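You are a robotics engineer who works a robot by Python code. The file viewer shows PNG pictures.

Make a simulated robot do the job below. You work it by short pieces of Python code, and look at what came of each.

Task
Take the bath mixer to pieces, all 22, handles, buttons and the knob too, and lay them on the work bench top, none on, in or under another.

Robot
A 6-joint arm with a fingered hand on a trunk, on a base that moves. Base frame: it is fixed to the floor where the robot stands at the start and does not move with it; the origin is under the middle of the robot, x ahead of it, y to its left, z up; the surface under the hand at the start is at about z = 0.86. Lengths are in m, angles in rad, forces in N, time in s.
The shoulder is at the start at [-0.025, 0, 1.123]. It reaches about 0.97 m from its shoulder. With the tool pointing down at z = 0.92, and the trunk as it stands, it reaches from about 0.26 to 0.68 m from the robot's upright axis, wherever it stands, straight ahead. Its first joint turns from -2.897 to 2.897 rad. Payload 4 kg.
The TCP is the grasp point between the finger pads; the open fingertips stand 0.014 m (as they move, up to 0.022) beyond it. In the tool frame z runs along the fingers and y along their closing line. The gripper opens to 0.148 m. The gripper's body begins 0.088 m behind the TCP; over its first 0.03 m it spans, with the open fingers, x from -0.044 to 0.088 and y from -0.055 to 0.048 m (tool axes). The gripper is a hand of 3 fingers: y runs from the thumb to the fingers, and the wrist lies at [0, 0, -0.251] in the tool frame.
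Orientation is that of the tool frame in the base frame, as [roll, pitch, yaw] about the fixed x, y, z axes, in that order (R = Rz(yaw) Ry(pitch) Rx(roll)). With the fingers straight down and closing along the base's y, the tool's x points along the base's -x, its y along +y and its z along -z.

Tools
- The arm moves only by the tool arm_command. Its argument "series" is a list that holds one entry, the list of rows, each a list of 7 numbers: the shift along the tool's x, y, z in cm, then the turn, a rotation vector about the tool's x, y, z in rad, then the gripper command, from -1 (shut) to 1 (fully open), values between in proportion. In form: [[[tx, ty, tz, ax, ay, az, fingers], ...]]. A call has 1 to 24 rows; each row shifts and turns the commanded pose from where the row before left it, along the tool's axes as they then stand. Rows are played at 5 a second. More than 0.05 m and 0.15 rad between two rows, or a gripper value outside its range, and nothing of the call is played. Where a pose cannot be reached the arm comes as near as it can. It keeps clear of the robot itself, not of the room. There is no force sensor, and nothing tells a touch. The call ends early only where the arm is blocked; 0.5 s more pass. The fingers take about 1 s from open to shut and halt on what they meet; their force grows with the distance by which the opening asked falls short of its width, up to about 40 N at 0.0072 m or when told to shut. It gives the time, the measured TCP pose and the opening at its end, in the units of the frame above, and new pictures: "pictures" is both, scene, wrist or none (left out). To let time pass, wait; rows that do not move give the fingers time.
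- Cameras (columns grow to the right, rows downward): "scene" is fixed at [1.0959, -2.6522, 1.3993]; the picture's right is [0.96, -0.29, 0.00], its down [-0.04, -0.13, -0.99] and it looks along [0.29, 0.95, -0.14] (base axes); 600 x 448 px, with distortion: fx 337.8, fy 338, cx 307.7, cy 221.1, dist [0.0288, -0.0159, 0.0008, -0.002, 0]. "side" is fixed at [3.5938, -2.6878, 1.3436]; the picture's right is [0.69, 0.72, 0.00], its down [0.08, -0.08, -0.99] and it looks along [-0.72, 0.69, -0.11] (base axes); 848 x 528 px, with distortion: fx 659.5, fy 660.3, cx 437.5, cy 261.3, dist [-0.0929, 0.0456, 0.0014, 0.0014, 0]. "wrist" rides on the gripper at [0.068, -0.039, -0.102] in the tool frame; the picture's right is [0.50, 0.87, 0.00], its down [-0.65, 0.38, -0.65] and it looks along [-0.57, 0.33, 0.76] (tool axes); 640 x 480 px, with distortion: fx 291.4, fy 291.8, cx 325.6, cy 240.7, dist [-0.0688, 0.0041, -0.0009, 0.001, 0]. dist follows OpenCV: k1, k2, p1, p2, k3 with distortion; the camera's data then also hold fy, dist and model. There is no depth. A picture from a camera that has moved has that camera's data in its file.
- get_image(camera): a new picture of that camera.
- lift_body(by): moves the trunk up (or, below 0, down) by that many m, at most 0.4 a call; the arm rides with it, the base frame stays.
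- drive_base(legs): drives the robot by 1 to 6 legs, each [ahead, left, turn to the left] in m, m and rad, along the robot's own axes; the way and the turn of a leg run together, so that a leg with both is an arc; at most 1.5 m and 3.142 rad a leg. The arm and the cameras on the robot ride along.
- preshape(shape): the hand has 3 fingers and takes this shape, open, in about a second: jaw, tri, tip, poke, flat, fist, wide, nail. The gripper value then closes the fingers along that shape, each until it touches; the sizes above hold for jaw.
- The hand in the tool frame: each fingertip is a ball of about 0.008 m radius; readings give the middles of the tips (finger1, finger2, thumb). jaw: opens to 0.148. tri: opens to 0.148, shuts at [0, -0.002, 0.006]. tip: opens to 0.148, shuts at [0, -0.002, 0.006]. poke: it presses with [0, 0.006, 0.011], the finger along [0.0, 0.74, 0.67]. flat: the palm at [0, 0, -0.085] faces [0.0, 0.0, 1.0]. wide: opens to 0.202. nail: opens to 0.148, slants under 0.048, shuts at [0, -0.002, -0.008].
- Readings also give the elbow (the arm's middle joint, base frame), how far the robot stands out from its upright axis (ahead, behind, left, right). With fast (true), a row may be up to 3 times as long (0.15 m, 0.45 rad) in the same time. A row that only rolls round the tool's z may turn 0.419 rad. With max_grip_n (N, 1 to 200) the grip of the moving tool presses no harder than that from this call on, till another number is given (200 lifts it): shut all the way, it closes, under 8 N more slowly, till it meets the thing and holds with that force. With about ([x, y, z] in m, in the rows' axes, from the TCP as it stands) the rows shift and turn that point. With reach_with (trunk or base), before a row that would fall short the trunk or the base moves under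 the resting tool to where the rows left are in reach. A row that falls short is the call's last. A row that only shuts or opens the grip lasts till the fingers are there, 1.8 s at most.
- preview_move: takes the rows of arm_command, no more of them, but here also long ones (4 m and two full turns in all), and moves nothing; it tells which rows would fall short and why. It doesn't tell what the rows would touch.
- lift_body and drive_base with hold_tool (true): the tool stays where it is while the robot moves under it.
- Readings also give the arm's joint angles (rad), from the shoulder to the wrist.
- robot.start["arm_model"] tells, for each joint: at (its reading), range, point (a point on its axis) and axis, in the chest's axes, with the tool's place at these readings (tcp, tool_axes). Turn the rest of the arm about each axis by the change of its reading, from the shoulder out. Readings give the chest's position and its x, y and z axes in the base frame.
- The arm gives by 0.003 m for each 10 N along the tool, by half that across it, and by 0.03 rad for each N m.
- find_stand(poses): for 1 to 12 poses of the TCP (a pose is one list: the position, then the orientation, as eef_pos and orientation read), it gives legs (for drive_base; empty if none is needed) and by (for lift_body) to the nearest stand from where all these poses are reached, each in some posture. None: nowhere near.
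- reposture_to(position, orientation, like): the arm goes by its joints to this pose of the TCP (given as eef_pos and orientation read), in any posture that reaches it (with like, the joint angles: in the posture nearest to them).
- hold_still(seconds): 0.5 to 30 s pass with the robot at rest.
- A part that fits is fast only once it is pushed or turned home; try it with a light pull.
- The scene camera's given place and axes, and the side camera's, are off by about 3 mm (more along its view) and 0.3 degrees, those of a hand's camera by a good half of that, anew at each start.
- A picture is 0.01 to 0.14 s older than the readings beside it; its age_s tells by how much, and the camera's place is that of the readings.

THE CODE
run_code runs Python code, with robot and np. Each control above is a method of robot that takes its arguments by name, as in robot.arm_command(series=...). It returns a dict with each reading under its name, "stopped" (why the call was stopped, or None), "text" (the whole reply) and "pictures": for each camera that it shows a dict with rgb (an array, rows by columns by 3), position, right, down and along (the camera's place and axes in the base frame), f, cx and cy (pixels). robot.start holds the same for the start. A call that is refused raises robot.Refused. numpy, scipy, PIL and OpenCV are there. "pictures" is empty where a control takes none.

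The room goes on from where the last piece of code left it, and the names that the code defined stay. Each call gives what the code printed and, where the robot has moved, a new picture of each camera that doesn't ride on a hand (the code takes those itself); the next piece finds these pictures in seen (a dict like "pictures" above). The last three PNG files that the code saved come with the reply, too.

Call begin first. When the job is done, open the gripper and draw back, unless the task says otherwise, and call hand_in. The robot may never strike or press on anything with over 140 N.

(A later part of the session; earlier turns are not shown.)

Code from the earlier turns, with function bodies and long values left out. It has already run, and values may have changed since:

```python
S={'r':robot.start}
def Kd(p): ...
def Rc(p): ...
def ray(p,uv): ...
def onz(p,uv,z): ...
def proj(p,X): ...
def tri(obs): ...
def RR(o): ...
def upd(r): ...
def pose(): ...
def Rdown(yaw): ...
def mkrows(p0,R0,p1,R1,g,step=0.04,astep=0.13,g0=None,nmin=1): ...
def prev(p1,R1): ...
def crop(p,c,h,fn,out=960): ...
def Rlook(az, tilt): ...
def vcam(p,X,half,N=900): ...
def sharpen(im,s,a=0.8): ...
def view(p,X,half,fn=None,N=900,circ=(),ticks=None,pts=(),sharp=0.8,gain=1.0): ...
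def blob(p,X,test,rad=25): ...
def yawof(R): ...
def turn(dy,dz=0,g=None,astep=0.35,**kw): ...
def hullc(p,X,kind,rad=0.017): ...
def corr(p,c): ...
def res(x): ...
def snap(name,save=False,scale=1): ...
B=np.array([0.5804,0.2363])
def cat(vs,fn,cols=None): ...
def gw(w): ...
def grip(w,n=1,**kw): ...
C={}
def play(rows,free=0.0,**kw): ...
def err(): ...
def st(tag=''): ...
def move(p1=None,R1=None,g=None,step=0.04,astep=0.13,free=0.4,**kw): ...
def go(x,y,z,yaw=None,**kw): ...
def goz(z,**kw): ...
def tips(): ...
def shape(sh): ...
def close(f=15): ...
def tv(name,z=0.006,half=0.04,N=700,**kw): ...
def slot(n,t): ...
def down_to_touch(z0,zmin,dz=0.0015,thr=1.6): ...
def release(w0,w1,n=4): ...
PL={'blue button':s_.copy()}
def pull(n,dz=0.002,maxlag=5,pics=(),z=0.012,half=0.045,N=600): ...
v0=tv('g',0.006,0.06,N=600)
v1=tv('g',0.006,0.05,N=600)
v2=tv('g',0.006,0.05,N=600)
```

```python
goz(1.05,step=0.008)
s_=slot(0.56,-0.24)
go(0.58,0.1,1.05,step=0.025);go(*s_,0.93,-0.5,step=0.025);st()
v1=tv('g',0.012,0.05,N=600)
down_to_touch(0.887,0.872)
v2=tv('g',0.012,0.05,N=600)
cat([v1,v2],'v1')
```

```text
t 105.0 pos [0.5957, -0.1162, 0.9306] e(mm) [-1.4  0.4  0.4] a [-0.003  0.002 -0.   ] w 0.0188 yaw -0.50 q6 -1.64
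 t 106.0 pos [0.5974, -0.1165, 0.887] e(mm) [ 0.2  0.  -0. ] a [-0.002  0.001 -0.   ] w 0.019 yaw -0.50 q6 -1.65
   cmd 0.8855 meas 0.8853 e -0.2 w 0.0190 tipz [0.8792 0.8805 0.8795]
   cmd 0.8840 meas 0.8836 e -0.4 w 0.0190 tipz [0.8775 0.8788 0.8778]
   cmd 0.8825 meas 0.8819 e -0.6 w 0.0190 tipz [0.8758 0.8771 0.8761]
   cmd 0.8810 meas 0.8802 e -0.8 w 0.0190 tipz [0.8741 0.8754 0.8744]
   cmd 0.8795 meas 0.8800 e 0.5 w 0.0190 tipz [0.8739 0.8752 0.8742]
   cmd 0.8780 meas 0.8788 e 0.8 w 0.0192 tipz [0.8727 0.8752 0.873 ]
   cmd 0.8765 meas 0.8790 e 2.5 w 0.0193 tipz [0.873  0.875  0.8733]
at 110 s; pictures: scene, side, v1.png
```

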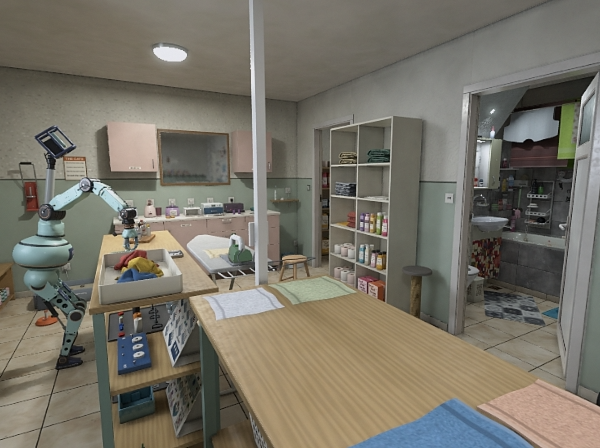

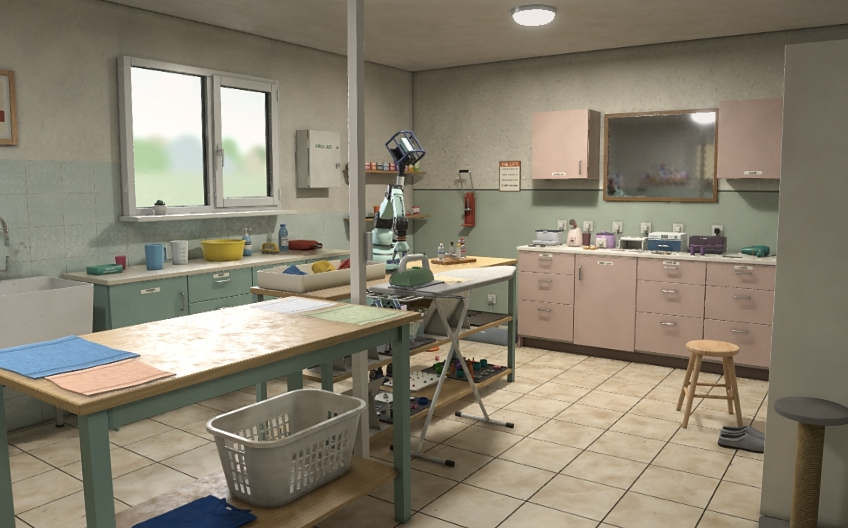

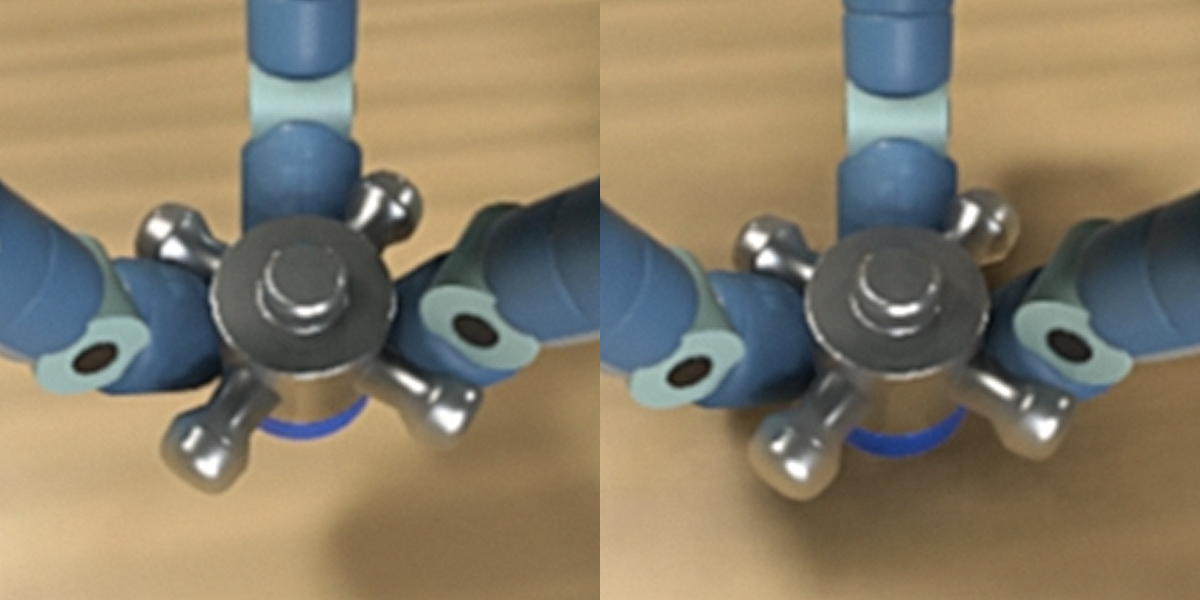

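```python
goz(0.879);release(0.02,0.075,7)
goz(0.94,step=0.012)
p=snap('g');v1=view(p,[*s_,0.875],0.06,N=700);PL['cold handle']=s_.copy()
goz(1.04);go(B[0]-0.04,B[1],1.04,-0.5);st()
p=snap('h2');v2=view(p,[*B,0.97],0.04,N=700,ticks=(*B,0.94,1.0,0.027),circ=[(*B,0.945,0.022)])
go(*B,1.03);st()
p=snap('h3');v3=view(p,[*B,0.97],0.04,N=700,circ=[(*B,0.945,0.022)])
cat([v1,v2,v3],'v1')
```

```text
released t 113.5 pos [0.5995, -0.1185, 0.8792] e(mm) [ 2.3 -2.   0.2] a [0.004 0.001 0.001] w 0.0744 yaw -0.50 q6 -1.66
 t 118.6 pos [0.5393, 0.2349, 1.0428] e(mm) [-0.7 -0.8  1.7] a [0.001 0.002 0.   ] w 0.0748 yaw -0.50 q6 -0.98
 t 119.7 pos [0.5799, 0.2361, 1.0303] e(mm) [-0.3 -0.1  0.2] a [0.001 0.002 0.   ] w 0.0748 yaw -0.50 q6 -0.99
at 120 s; pictures: scene, side
```

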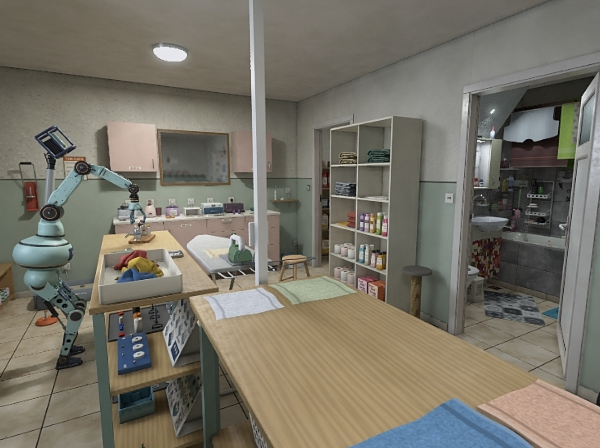

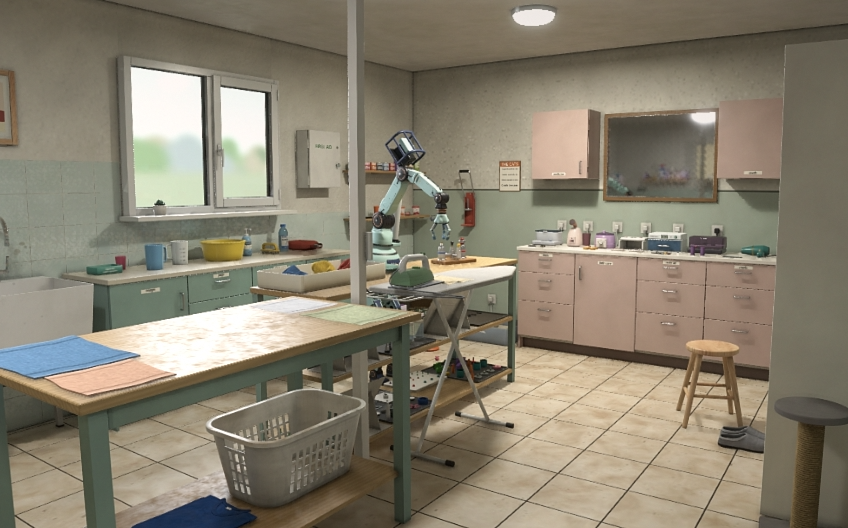

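View /workdir/runs/start0/v1.png

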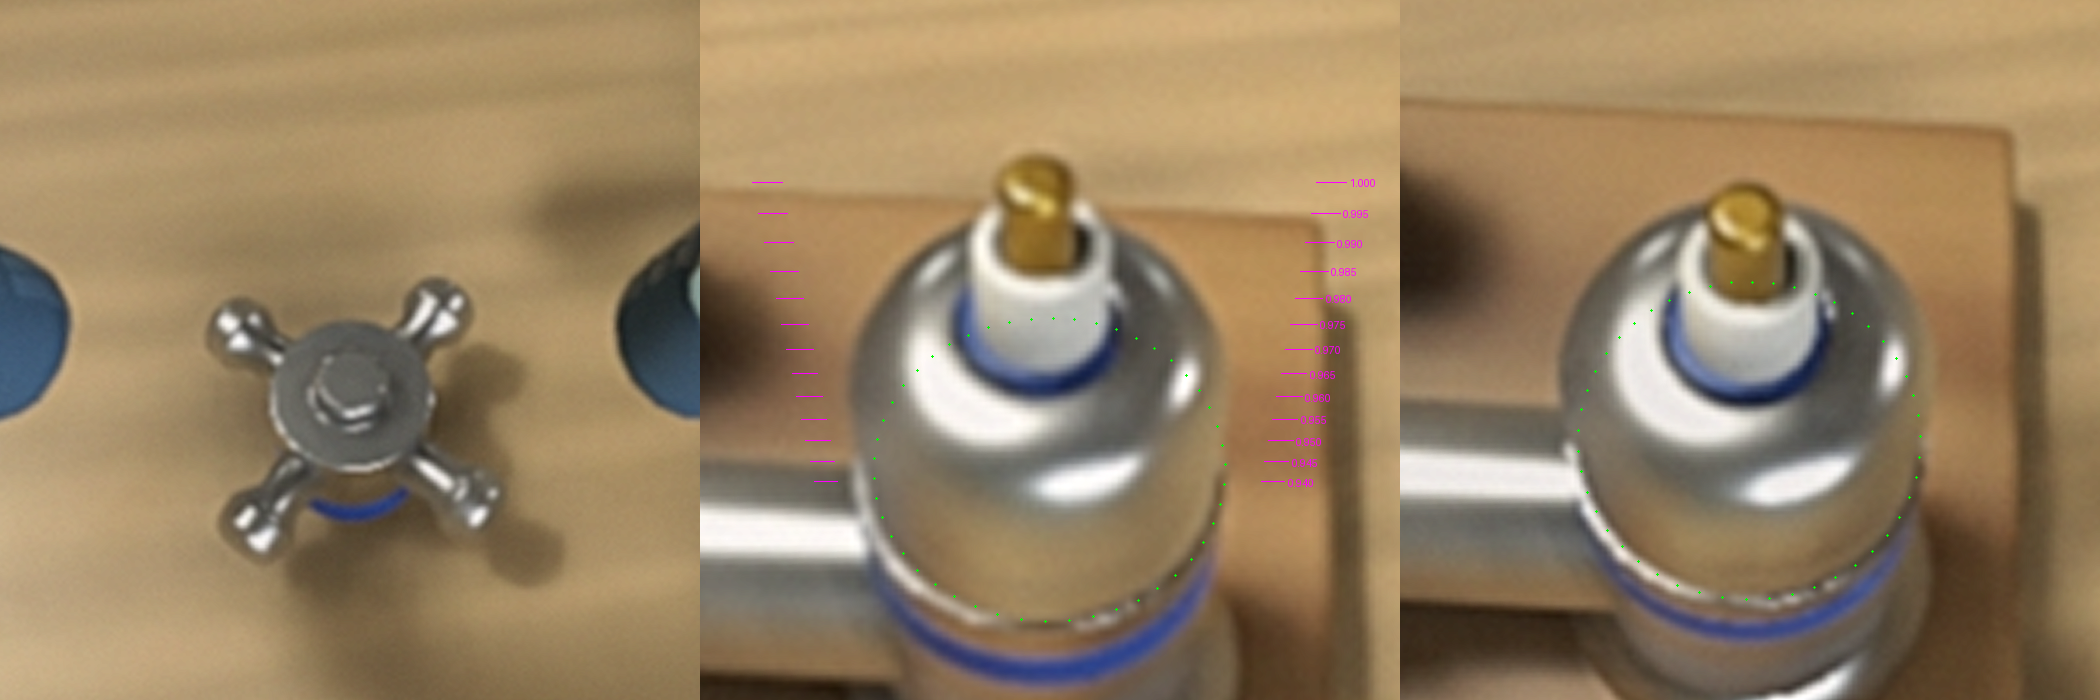

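```python
def front(xy,z=0.99,d=0.125,tilt=0.38,az=0.0,name='s'):
    u=np.array([np.cos(az),np.sin(az)])
    grip(0.148)
    move([*(xy-u*d),max(C['p'][2],1.05)],Rlook(az,0.1))
    move([*(xy-u*d),z],Rlook(az,tilt));st()
    return snap(name)
goz(1.06)
p=front(B,z=0.995,d=0.115)
print(p['position'])
view(p,[*B,0.972],0.04,'v1',ticks=(*B,0.94,1.0,0.027),circ=[(*B,0.945,0.022)]);
```

```text
t 123.8 pos [0.4641, 0.2361, 0.995] e(mm) [-0.8 -0.1  0. ] a [ 0.003 -0.    -0.002] w 0.1474 yaw -0.56 q6 -0.67
[0.3532 0.235  1.0598]
at 124 s; pictures: scene, side, v1.png
```

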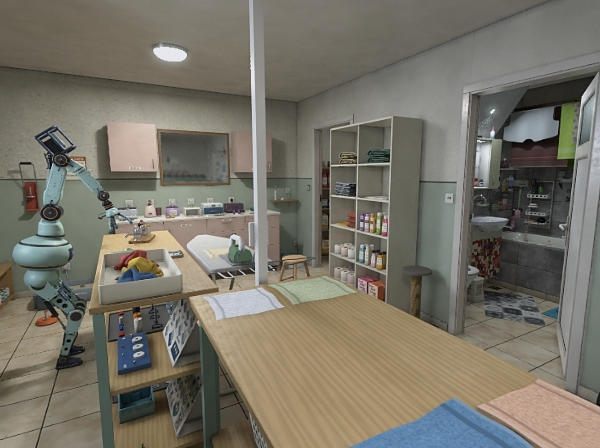

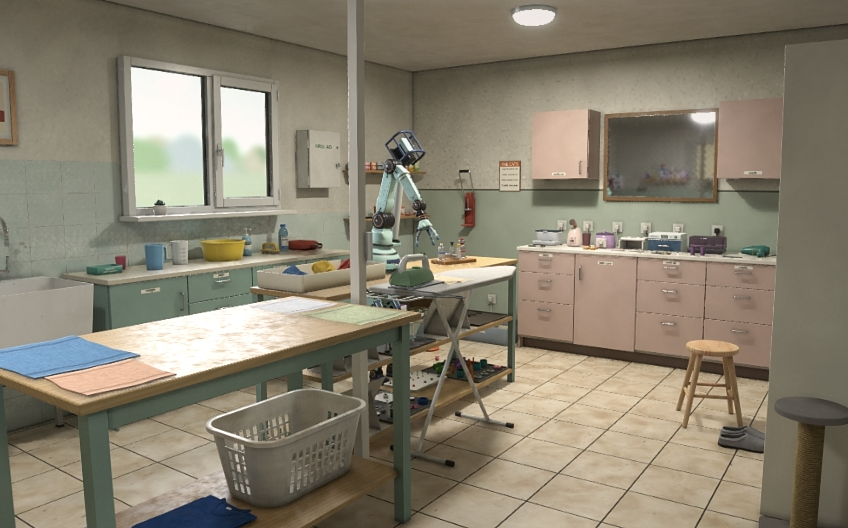

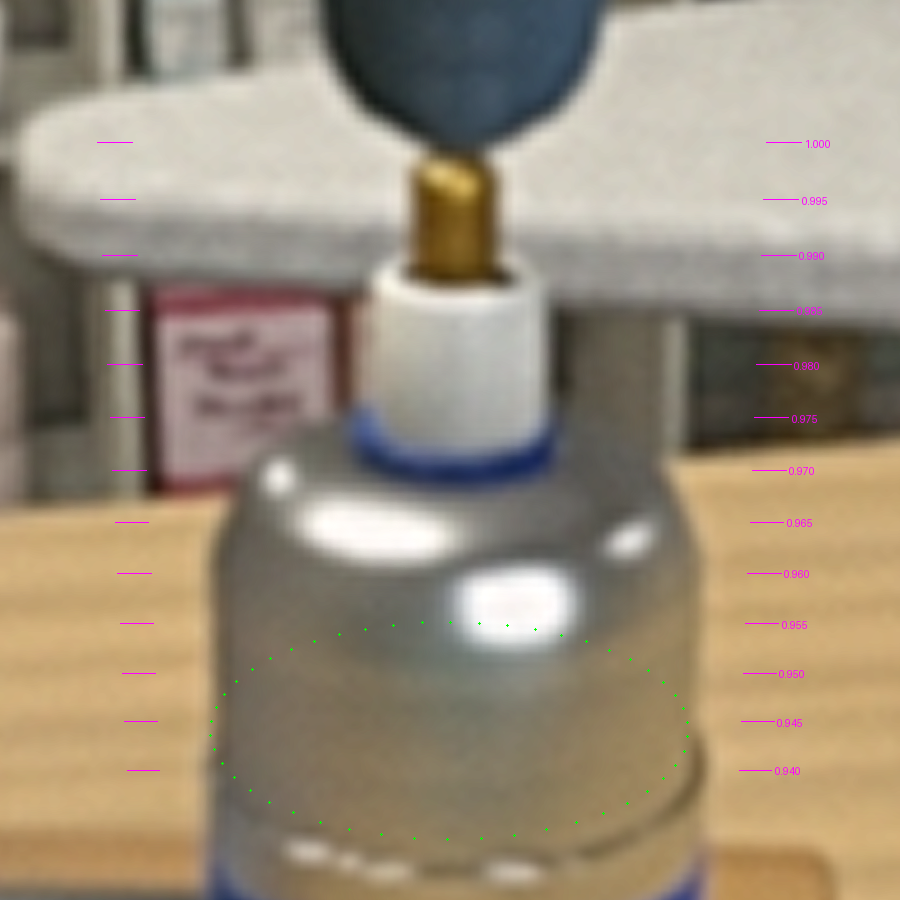

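```python
def unfront(z=1.06):
    move([*C['p'][:2],z],Rdown(-0.52))
def approach(xy,z,w,yaw=-0.5,zs=1.04):
    go(*xy,zs,yaw);grip(w)
    go(*xy,z+0.02,step=0.02);go(*xy,z+0.008,step=0.01);go(*xy,z,step=0.01,free=0);st('at')
unfront()
approach(B,0.9885,0.034)
v0=tv('g',0.006,0.035,N=600);cat([v0],'v0')
close(10)
pull(4,pics=(0,1,3),z=0.01,half=0.035)
```

```text
at t 130.8 pos [0.5826, 0.2351, 0.9883] e(mm) [ 2.2 -1.2 -0.2] a [ 0.001 -0.     0.004] w 0.0333 yaw -0.50 q6 -0.99
closed t 132.3 pos [0.5804, 0.2367, 0.9923] e(mm) [0.  0.4 3.8] a [ 0.005 -0.003  0.004] w 0.008 yaw -0.50 q6 -0.99
  tips [[13.3, 5.6, 9.0], [-12.1, 6.3, 8.6], [0.2, -15.9, 5.8]]
  cmd 0.9905 e [2.2 0.9 1.2] w 0.0083 [[10.7, 4.7, 7.3], [-10.3, 5.8, 6.5], [-0.1, -13.8, 5.8]]
  cmd 0.9925 e [ 2.1  0.9 -0.3] w 0.0082 [[10.7, 4.7, 7.3], [-10.4, 6.1, 6.4], [-0.1, -13.8, 5.8]]
  cmd 0.9945 e [ 1.8  0.  -1. ] w 0.0082 [[10.7, 4.7, 7.3], [-10.4, 6.1, 6.4], [-0.1, -13.8, 5.8]]
  cmd 0.9965 e [ 1.8  1.9 -1. ] w 0.0086 [[10.7, 4.7, 7.3], [-10.4, 6.1, 6.4], [-0.1, -13.8, 5.8]]
at 135 s; pictures: scene, side, v0.png, v1.png
```

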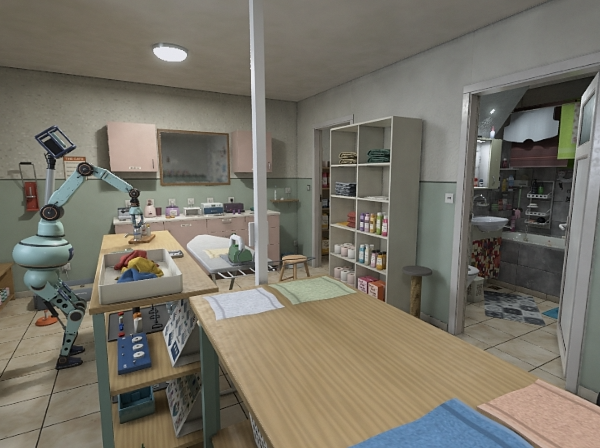

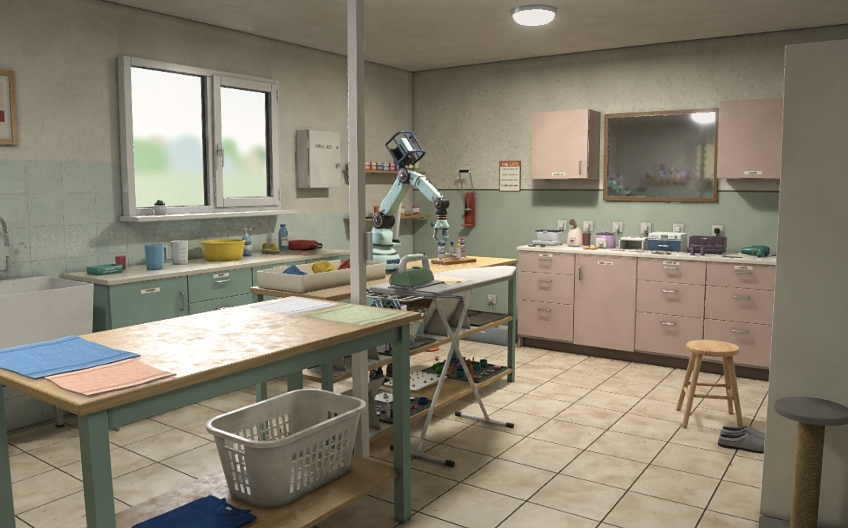

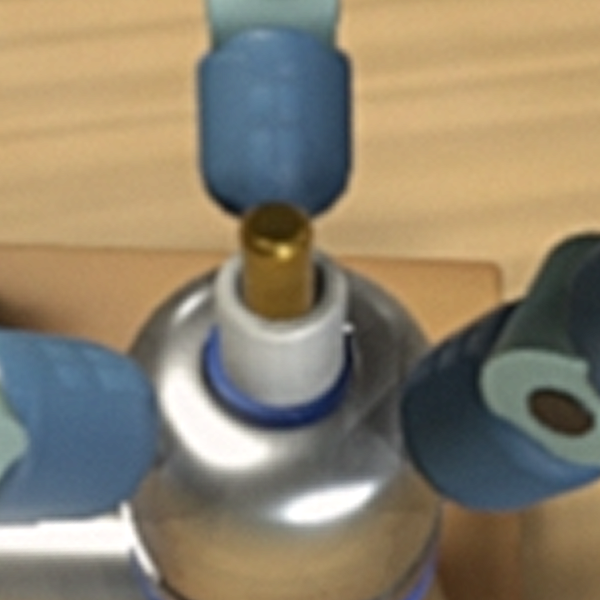

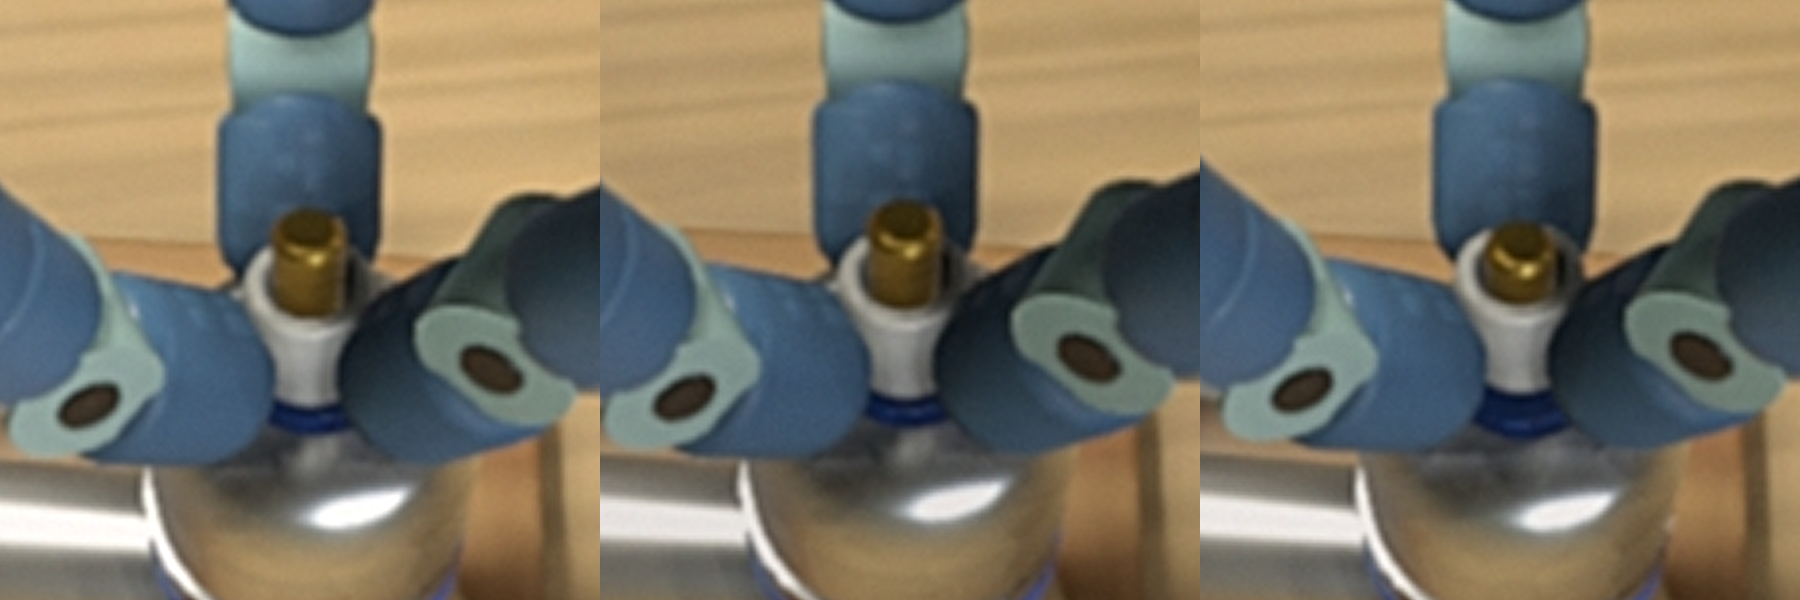

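```python
goz(1.004,step=0.003);st();goz(1.025,step=0.004);st()
v1=tv('g',0.015,0.035,N=600)
goz(1.05,step=0.015)
s_=slot(0.65,-0.22)
go(0.62,0.1,1.05);go(*s_,0.93,-0.5);st()
v2=tv('g',0.012,0.035,N=600)
down_to_touch(0.881,0.8755)
v3=tv('g',0.012,0.035,N=600)
cat([v1,v2,v3],'v1')
```

```text
t 135.7 pos [0.5814, 0.2373, 1.0026] e(mm) [ 1.   1.  -1.4] a [ 0.003 -0.002  0.006] w 0.0085 yaw -0.50 q6 -0.99
 t 137.2 pos [0.5805, 0.2358, 1.0248] e(mm) [ 0.1 -0.5 -0.2] a [ 0.001 -0.001  0.006] w 0.009 yaw -0.50 q6 -0.99
 t 141.1 pos [0.6835, -0.0789, 0.9312] e(mm) [ 1.1 -0.4  0.7] a [0.001 0.    0.003] w 0.0089 yaw -0.50 q6 -1.52
 t 142.4 pos [0.6844, -0.0793, 0.8787] e(mm) [ 1.4 -0.5 -1.6] a [ 0.    -0.001  0.002] w 0.0082 yaw -0.50 q6 -1.51
   cmd 0.8788 meas 0.8784 e -0.4 w 0.0082 tipz [0.871  0.8711 0.8726]
   cmd 0.8773 meas 0.8769 e -0.4 w 0.0082 tipz [0.8695 0.8696 0.8711]
   cmd 0.8758 meas 0.8764 e 0.6 w 0.0084 tipz [0.8694 0.8686 0.8706]
   cmd 0.8743 meas 0.8762 e 1.9 w 0.0085 tipz [0.8692 0.8684 0.8712]
at 144 s; pictures: scene, side, v1.png
```

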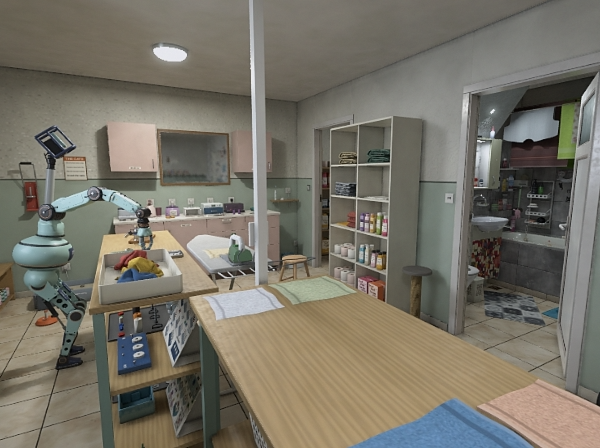

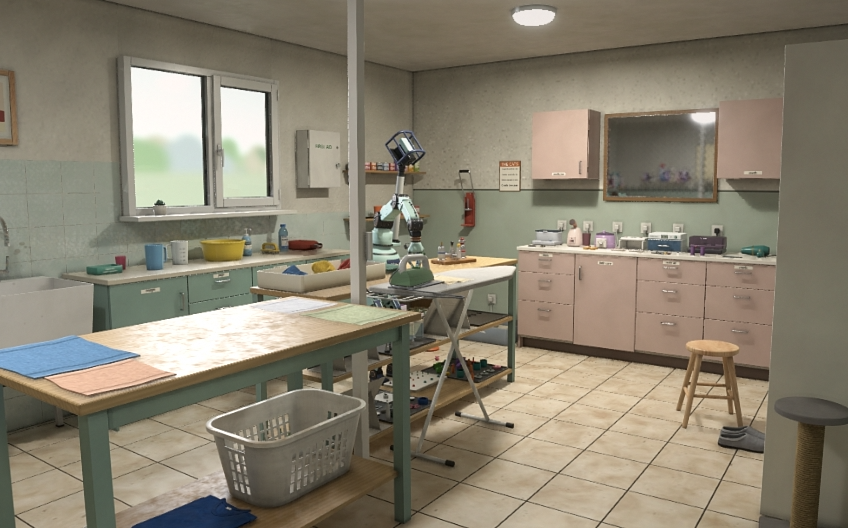

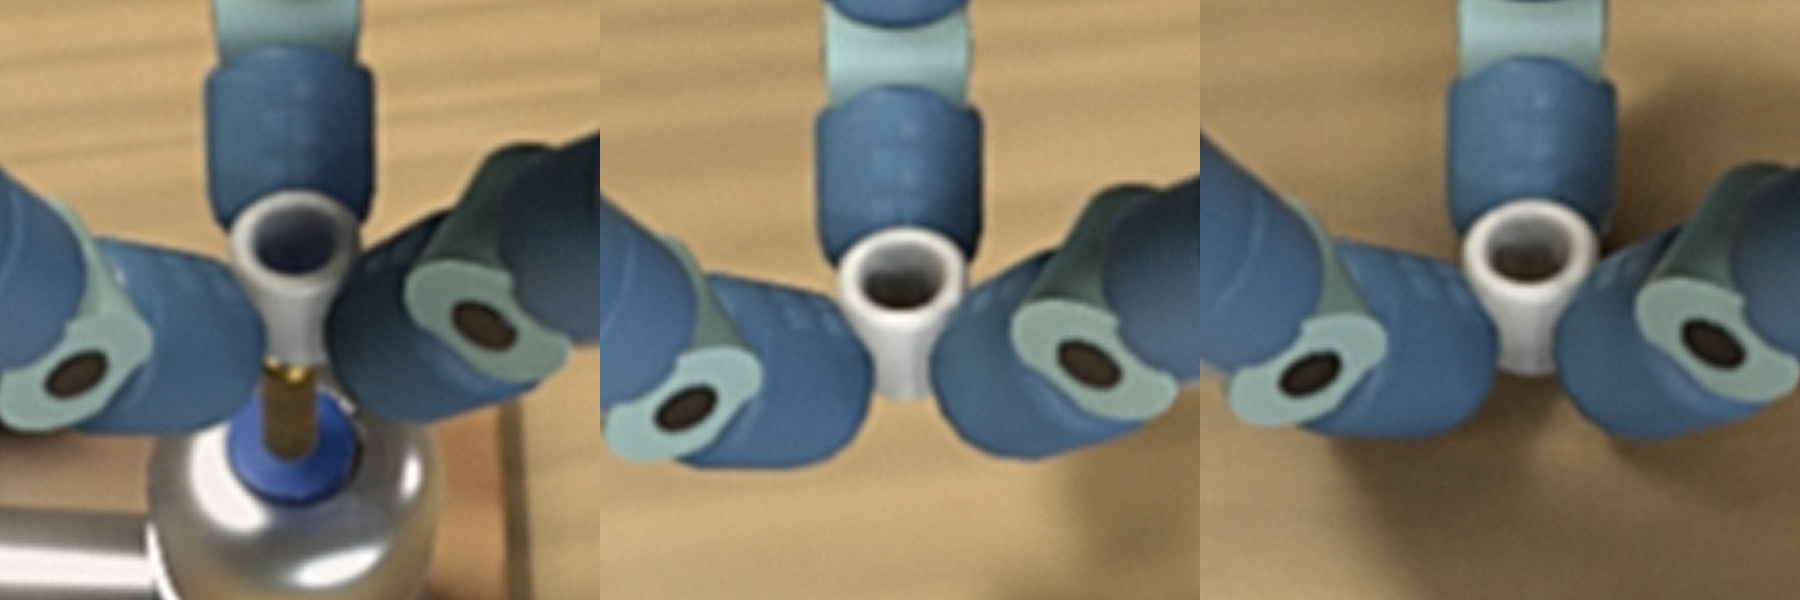

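```python
goz(0.8768);release(0.009,0.036,5)
goz(0.93,step=0.012)
p=snap('g');v1=view(p,[*s_,0.868],0.04,N=600);PL['cold sleeve']=s_.copy()
goz(1.04);go(*B,1.04);grip(0.064);go(*B,1.02)
p=snap('h2');v2=view(p,[*B,0.97],0.035,N=600,circ=[(*B,0.943,0.022)])
go(*B,0.99,step=0.02);go(*B,0.97,step=0.01);go(*B,0.9605,step=0.01,free=0);st()
close(7)
v3=tv('g',0.0,0.05,N=600)
cat([v1,v2,v3],'v0')
close(20)
pull(4,pics=(0,1,3),z=0.0,half=0.05)
```

```text
released t 147.0 pos [0.6838, -0.0787, 0.8751] e(mm) [ 0.8  0.1 -1.7] a [ 0.    -0.001  0.002] w 0.036 yaw -0.50 q6 -1.51
 t 155.5 pos [0.5811, 0.2373, 0.9599] e(mm) [ 0.7  1.  -0.6] a [0.001 0.001 0.   ] w 0.0634 yaw -0.49 q6 -0.99
closed t 157.2 pos [0.5816, 0.2375, 0.9603] e(mm) [ 1.2  1.2 -0.2] a [0.001 0.001 0.   ] w 0.0401 yaw -0.49 q6 -0.99
  tips [[24.6, 14.1, 5.7], [-23.4, 14.1, 5.3], [0.0, -27.8, 5.7]]
closed t 157.7 pos [0.5816, 0.2375, 0.96] e(mm) [ 1.2  1.2 -0.5] a [0.001 0.001 0.   ] w 0.0407 yaw -0.49 q6 -0.99
  tips [[23.8, 13.7, 5.1], [-23.4, 14.1, 5.3], [-0.2, -26.8, 6.5]]
  cmd 0.9625 e [-0.2  1.2 -0.3] w 0.0406 [[22.1, 14.4, 4.2], [-23.4, 14.1, 5.3], [-0.2, -26.8, 6.5]]
  cmd 0.9645 e [0.6 2.3 1. ] w 0.0407 [[22.1, 14.4, 4.2], [-23.4, 14.1, 5.3], [-0.2, -26.8, 6.5]]
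  cmd 0.9665 e [ 0.9  1.  -0.8] w 0.0407 [[22.1, 14.4, 4.2], [-23.4, 14.1, 5.3], [-0.2, -26.8, 6.5]]
  cmd 0.9685 e [ 0.4  1.1 -0.1] w 0.041 [[24.1, 13.4, 4.9], [-23.4, 14.1, 5.3], [-0.2, -26.8, 6.5]]
at 160 s; pictures: scene, side, v0.png, v1.png
```

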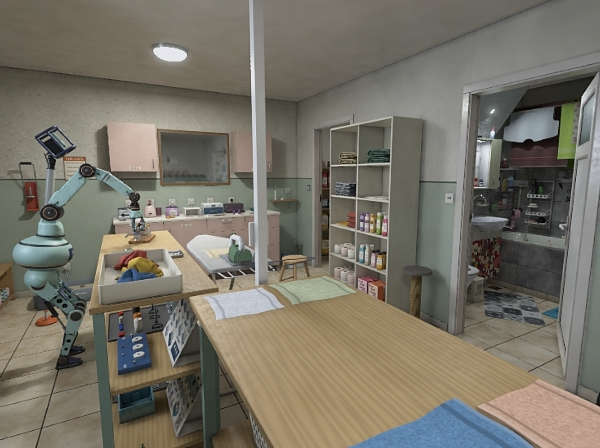

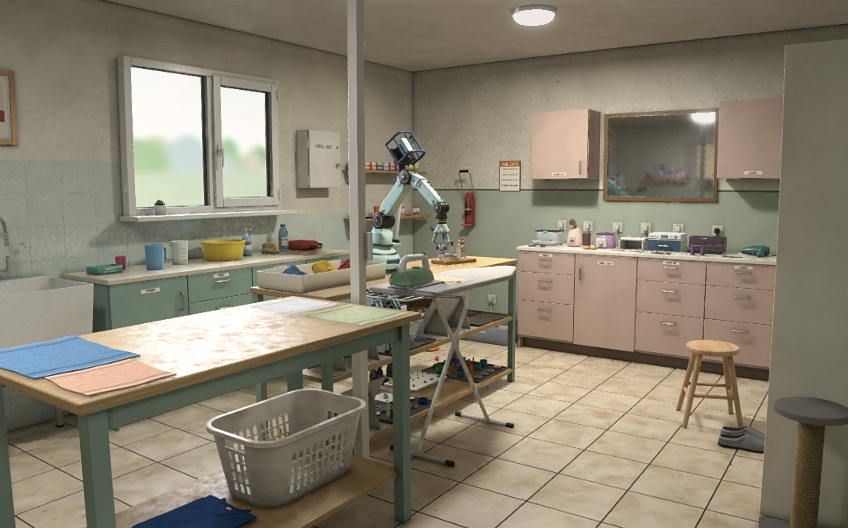

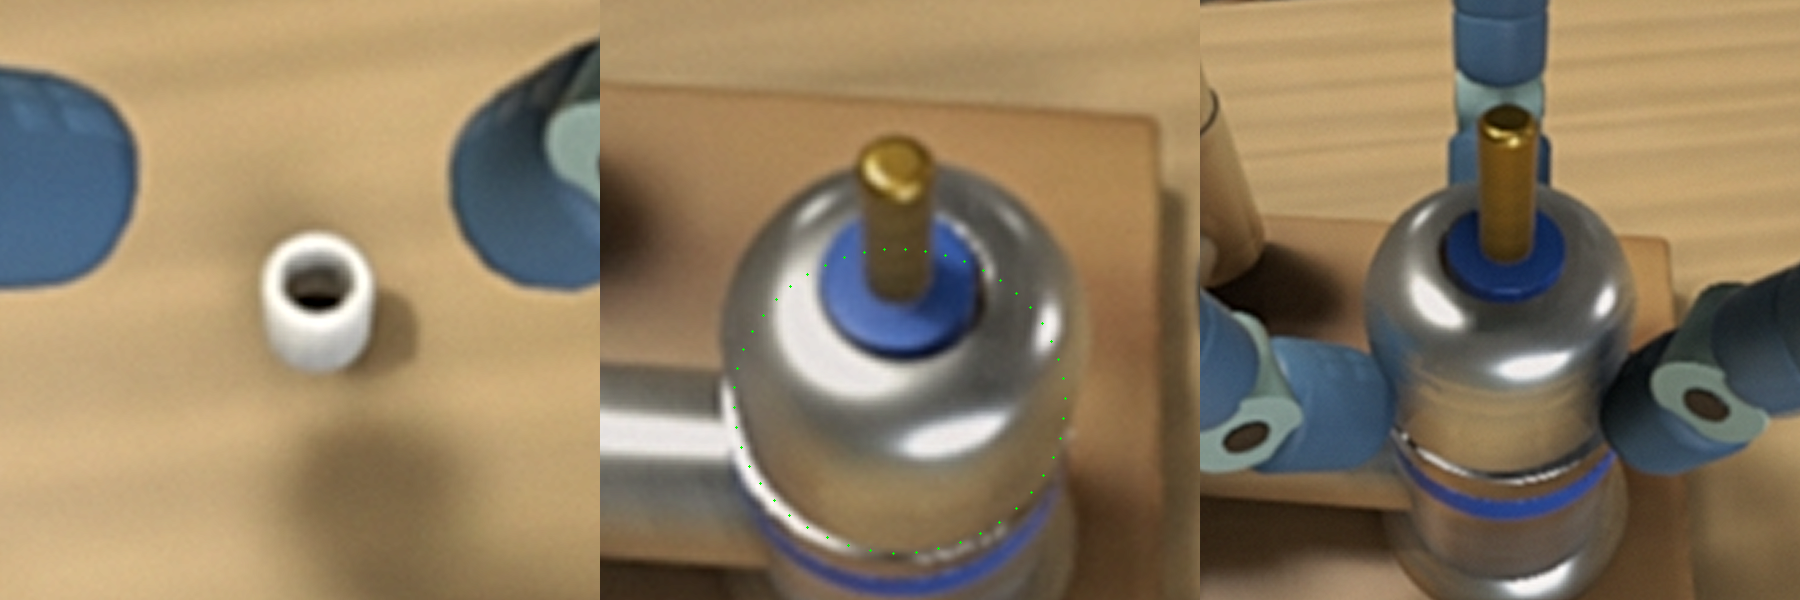

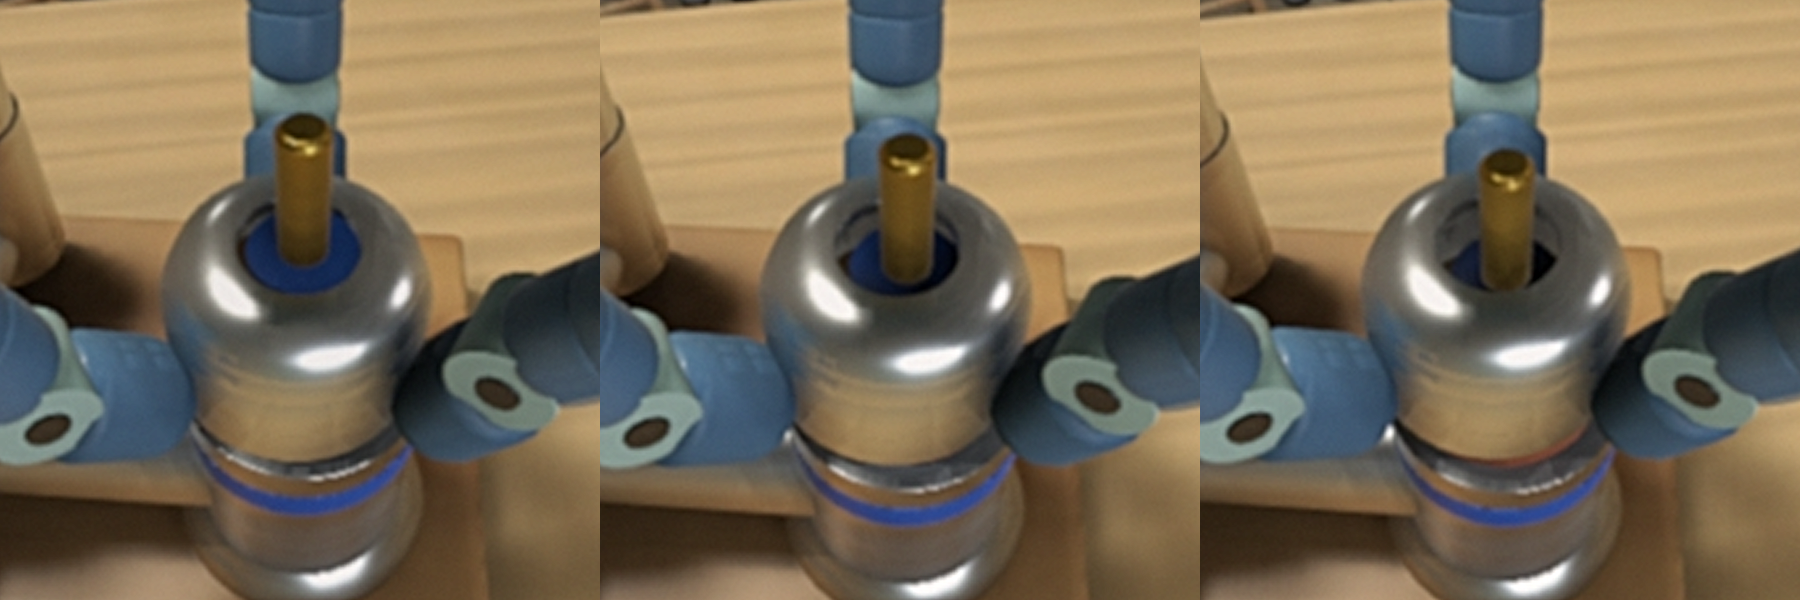

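```python
def place(name,n,t,zc,w0,w1,yaw=-0.5,via=None,zs=1.05,half=0.05,up=0.94):
    s_=slot(n,t)
    if C['p'][2]<zs-0.002: goz(zs,step=0.015)
    if via is not None: go(*via,zs)
    go(*s_,zs if via is None else 0.97,yaw);go(*s_,zc+0.03,step=0.03)
    va=tv('g',0.012,half,N=600)
    ok=down_to_touch(zc+0.004,zc-0.005,thr=1.4)
    vb=tv('g',0.012,half,N=600)
    if not ok:
        cat([va,vb],'v0');print('no touch');return False
    goz(S['r']['eef_pos'][2]+0.0003)
    release(w0,w1,5)
    goz(up,step=0.012)
    vc=view(snap('g'),[*s_,0.872],half*1.2,N=600);PL[name]=s_.copy()
    cat([va,vb,vc],'v0');return True
close(12)
goz(0.99,step=0.004);st();goz(1.03,step=0.006);st()
if place('cold shroud',0.46,-0.15,0.879,0.042,0.066,via=(0.55,0.12)):
    goz(1.05);grip(0.1);go(B[0]-0.04,B[1],1.04,-0.5);st()
    p=snap('h2');v2=view(p,[*B,0.965],0.04,N=800,ticks=(*B,0.94,1.0,0.027),circ=[(*B,0.943,0.022)])
    p=front(B,z=0.99,d=0.115)
    v3=view(p,[*B,0.965],0.04,N=800,ticks=(*B,0.94,1.0,0.027),circ=[(*B,0.943,0.022)]);
    cat([v2,v3],'v1')
```

```text
closed t 160.6 pos [0.5809, 0.2373, 0.9683] e(mm) [ 0.5  1.  -0.2] a [0.001 0.001 0.   ] w 0.041 yaw -0.49 q6 -0.99
  tips [[24.1, 13.4, 4.9], [-23.4, 14.1, 5.3], [-0.2, -26.8, 6.5]]
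 t 162.1 pos [0.5827, 0.2371, 0.9904] e(mm) [2.3 0.8 0.4] a [0.001 0.001 0.   ] w 0.0404 yaw -0.49 q6 -0.99
 t 163.9 pos [0.5808, 0.237, 1.0296] e(mm) [ 0.4  0.7 -0.4] a [0.001 0.001 0.   ] w 0.0402 yaw -0.49 q6 -0.99
 t 169.6 pos [0.4818, -0.0492, 0.8831] e(mm) [0.1 0.5 0.1] a [-0.003  0.     0.   ] w 0.0401 yaw -0.50 q6 -1.70
   cmd 0.8815 meas 0.8818 e 0.3 w 0.0401 tipz [0.8768 0.8765 0.876 ]
   cmd 0.8800 meas 0.8810 e 1.0 w 0.0401 tipz [0.876  0.8757 0.8752]
   cmd 0.8785 meas 0.8788 e 0.3 w 0.0401 tipz [0.8738 0.8735 0.873 ]
   cmd 0.8770 meas 0.8763 e -0.7 w 0.0401 tipz [0.8713 0.871  0.8705]
   cmd 0.8755 meas 0.8748 e -0.7 w 0.0401 tipz [0.8698 0.8695 0.869 ]
   cmd 0.8740 meas 0.8747 e 0.7 w 0.0401 tipz [0.8697 0.8694 0.8689]
   cmd 0.8725 meas 0.8745 e 2.0 w 0.0401 tipz [0.8695 0.8692 0.8687]
released t 176.2 pos [0.4808, -0.0488, 0.875] e(mm) [-0.9  0.9  0.2] a [ 0.    -0.002 -0.001] w 0.0665 yaw -0.50 q6 -1.71
 t 181.9 pos [0.5386, 0.235, 1.0395] e(mm) [-1.1 -0.8 -0.3] a [ 0.    -0.001 -0.002] w 0.0979 yaw -0.50 q6 -0.97
 t 185.1 pos [0.4674, 0.2375, 0.9902] e(mm) [1.2 0.7 0.1] a [ 0.002 -0.002 -0.   ] w 0.1476 yaw -0.56 q6 -0.63
at 185 s; pictures: scene, side, v0.png, v1.png
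```

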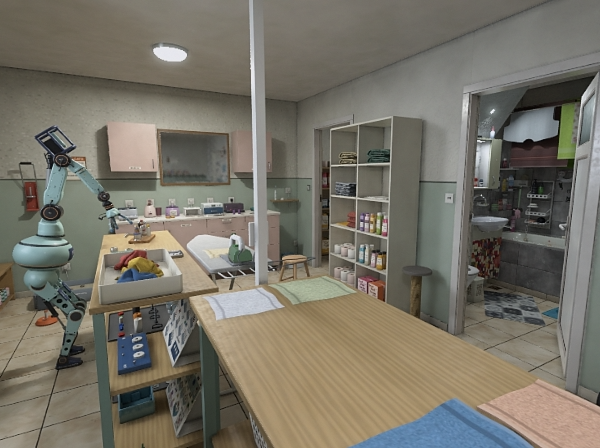

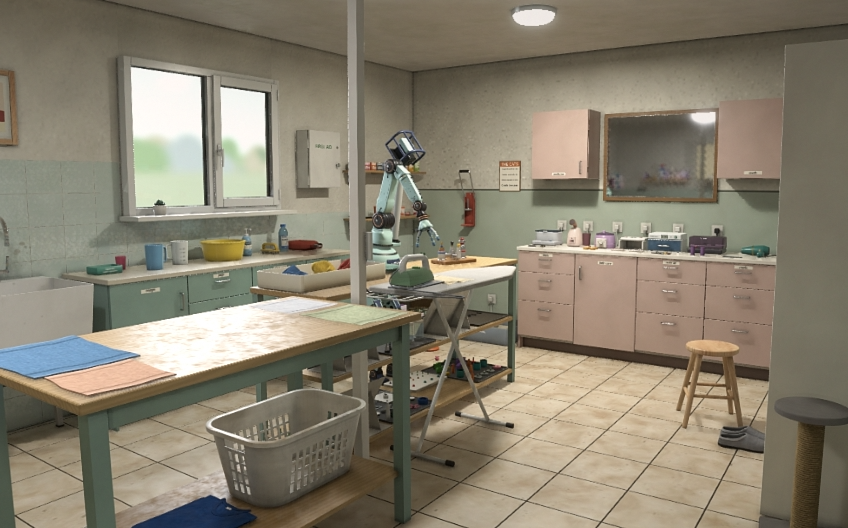

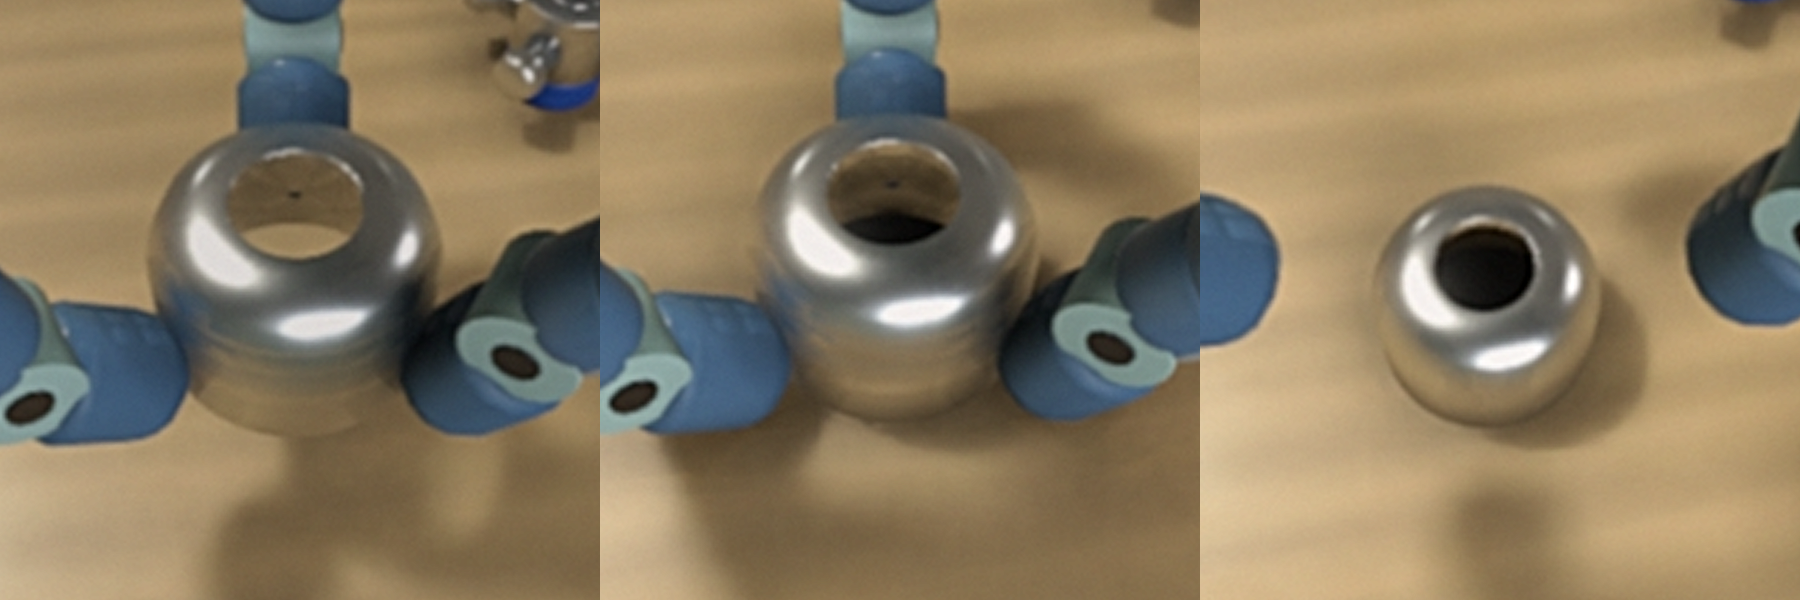

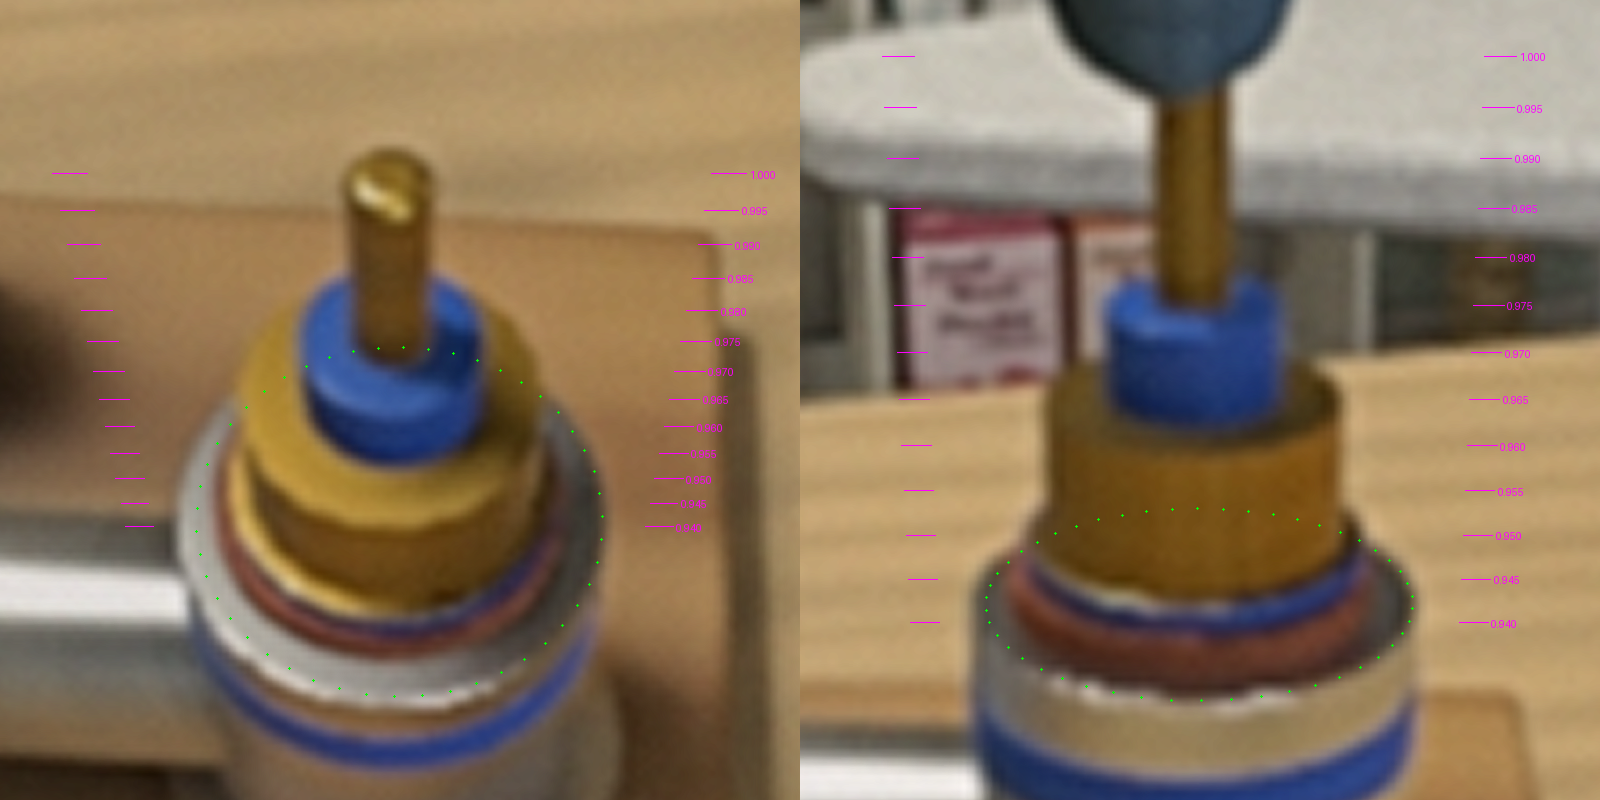

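```python
unfront()
approach(B,0.9795,0.034)
close(7)
v0=tv('g',0.01,0.035,N=600);cat([v0],'v0')
close(10)
pull(3,pics=(0,1,2),z=0.012,half=0.035)
```

```text
at t 192.3 pos [0.5807, 0.2361, 0.9792] e(mm) [ 0.3 -0.2 -0.3] a [-0.     0.005 -0.001] w 0.034 yaw -0.50 q6 -0.98
closed t 193.4 pos [0.5799, 0.2361, 0.9802] e(mm) [-0.5 -0.2  0.7] a [-0.001  0.006 -0.002] w 0.0164 yaw -0.50 q6 -0.98
  tips [[14.8, 8.6, 6.0], [-14.6, 8.1, 6.4], [-0.2, -14.7, 6.1]]
closed t 193.8 pos [0.5802, 0.2366, 0.98] e(mm) [-0.2  0.3  0.5] a [ 0.002  0.005 -0.001] w 0.0171 yaw -0.50 q6 -0.98
  tips [[13.2, 7.5, 6.2], [-14.7, 8.4, 6.0], [0.7, -15.2, 4.7]]
  cmd 0.9815 e [-0.2  0.3 -1.3] w 0.0168 [[13.2, 7.5, 6.2], [-14.7, 8.4, 6.0], [0.7, -15.2, 4.7]]
  cmd 0.9835 e [-0.2  0.3 -3.2] w 0.0167 [[13.2, 7.5, 6.2], [-14.7, 8.4, 6.0], [0.7, -15.2, 4.7]]
  cmd 0.9855 e [ 0.9  0.5 -4.8] w 0.0161 [[13.2, 7.5, 6.2], [-14.7, 8.4, 6.0], [0.7, -15.2, 4.7]]
at 195 s; pictures: scene, side, v0.png, v1.png
```

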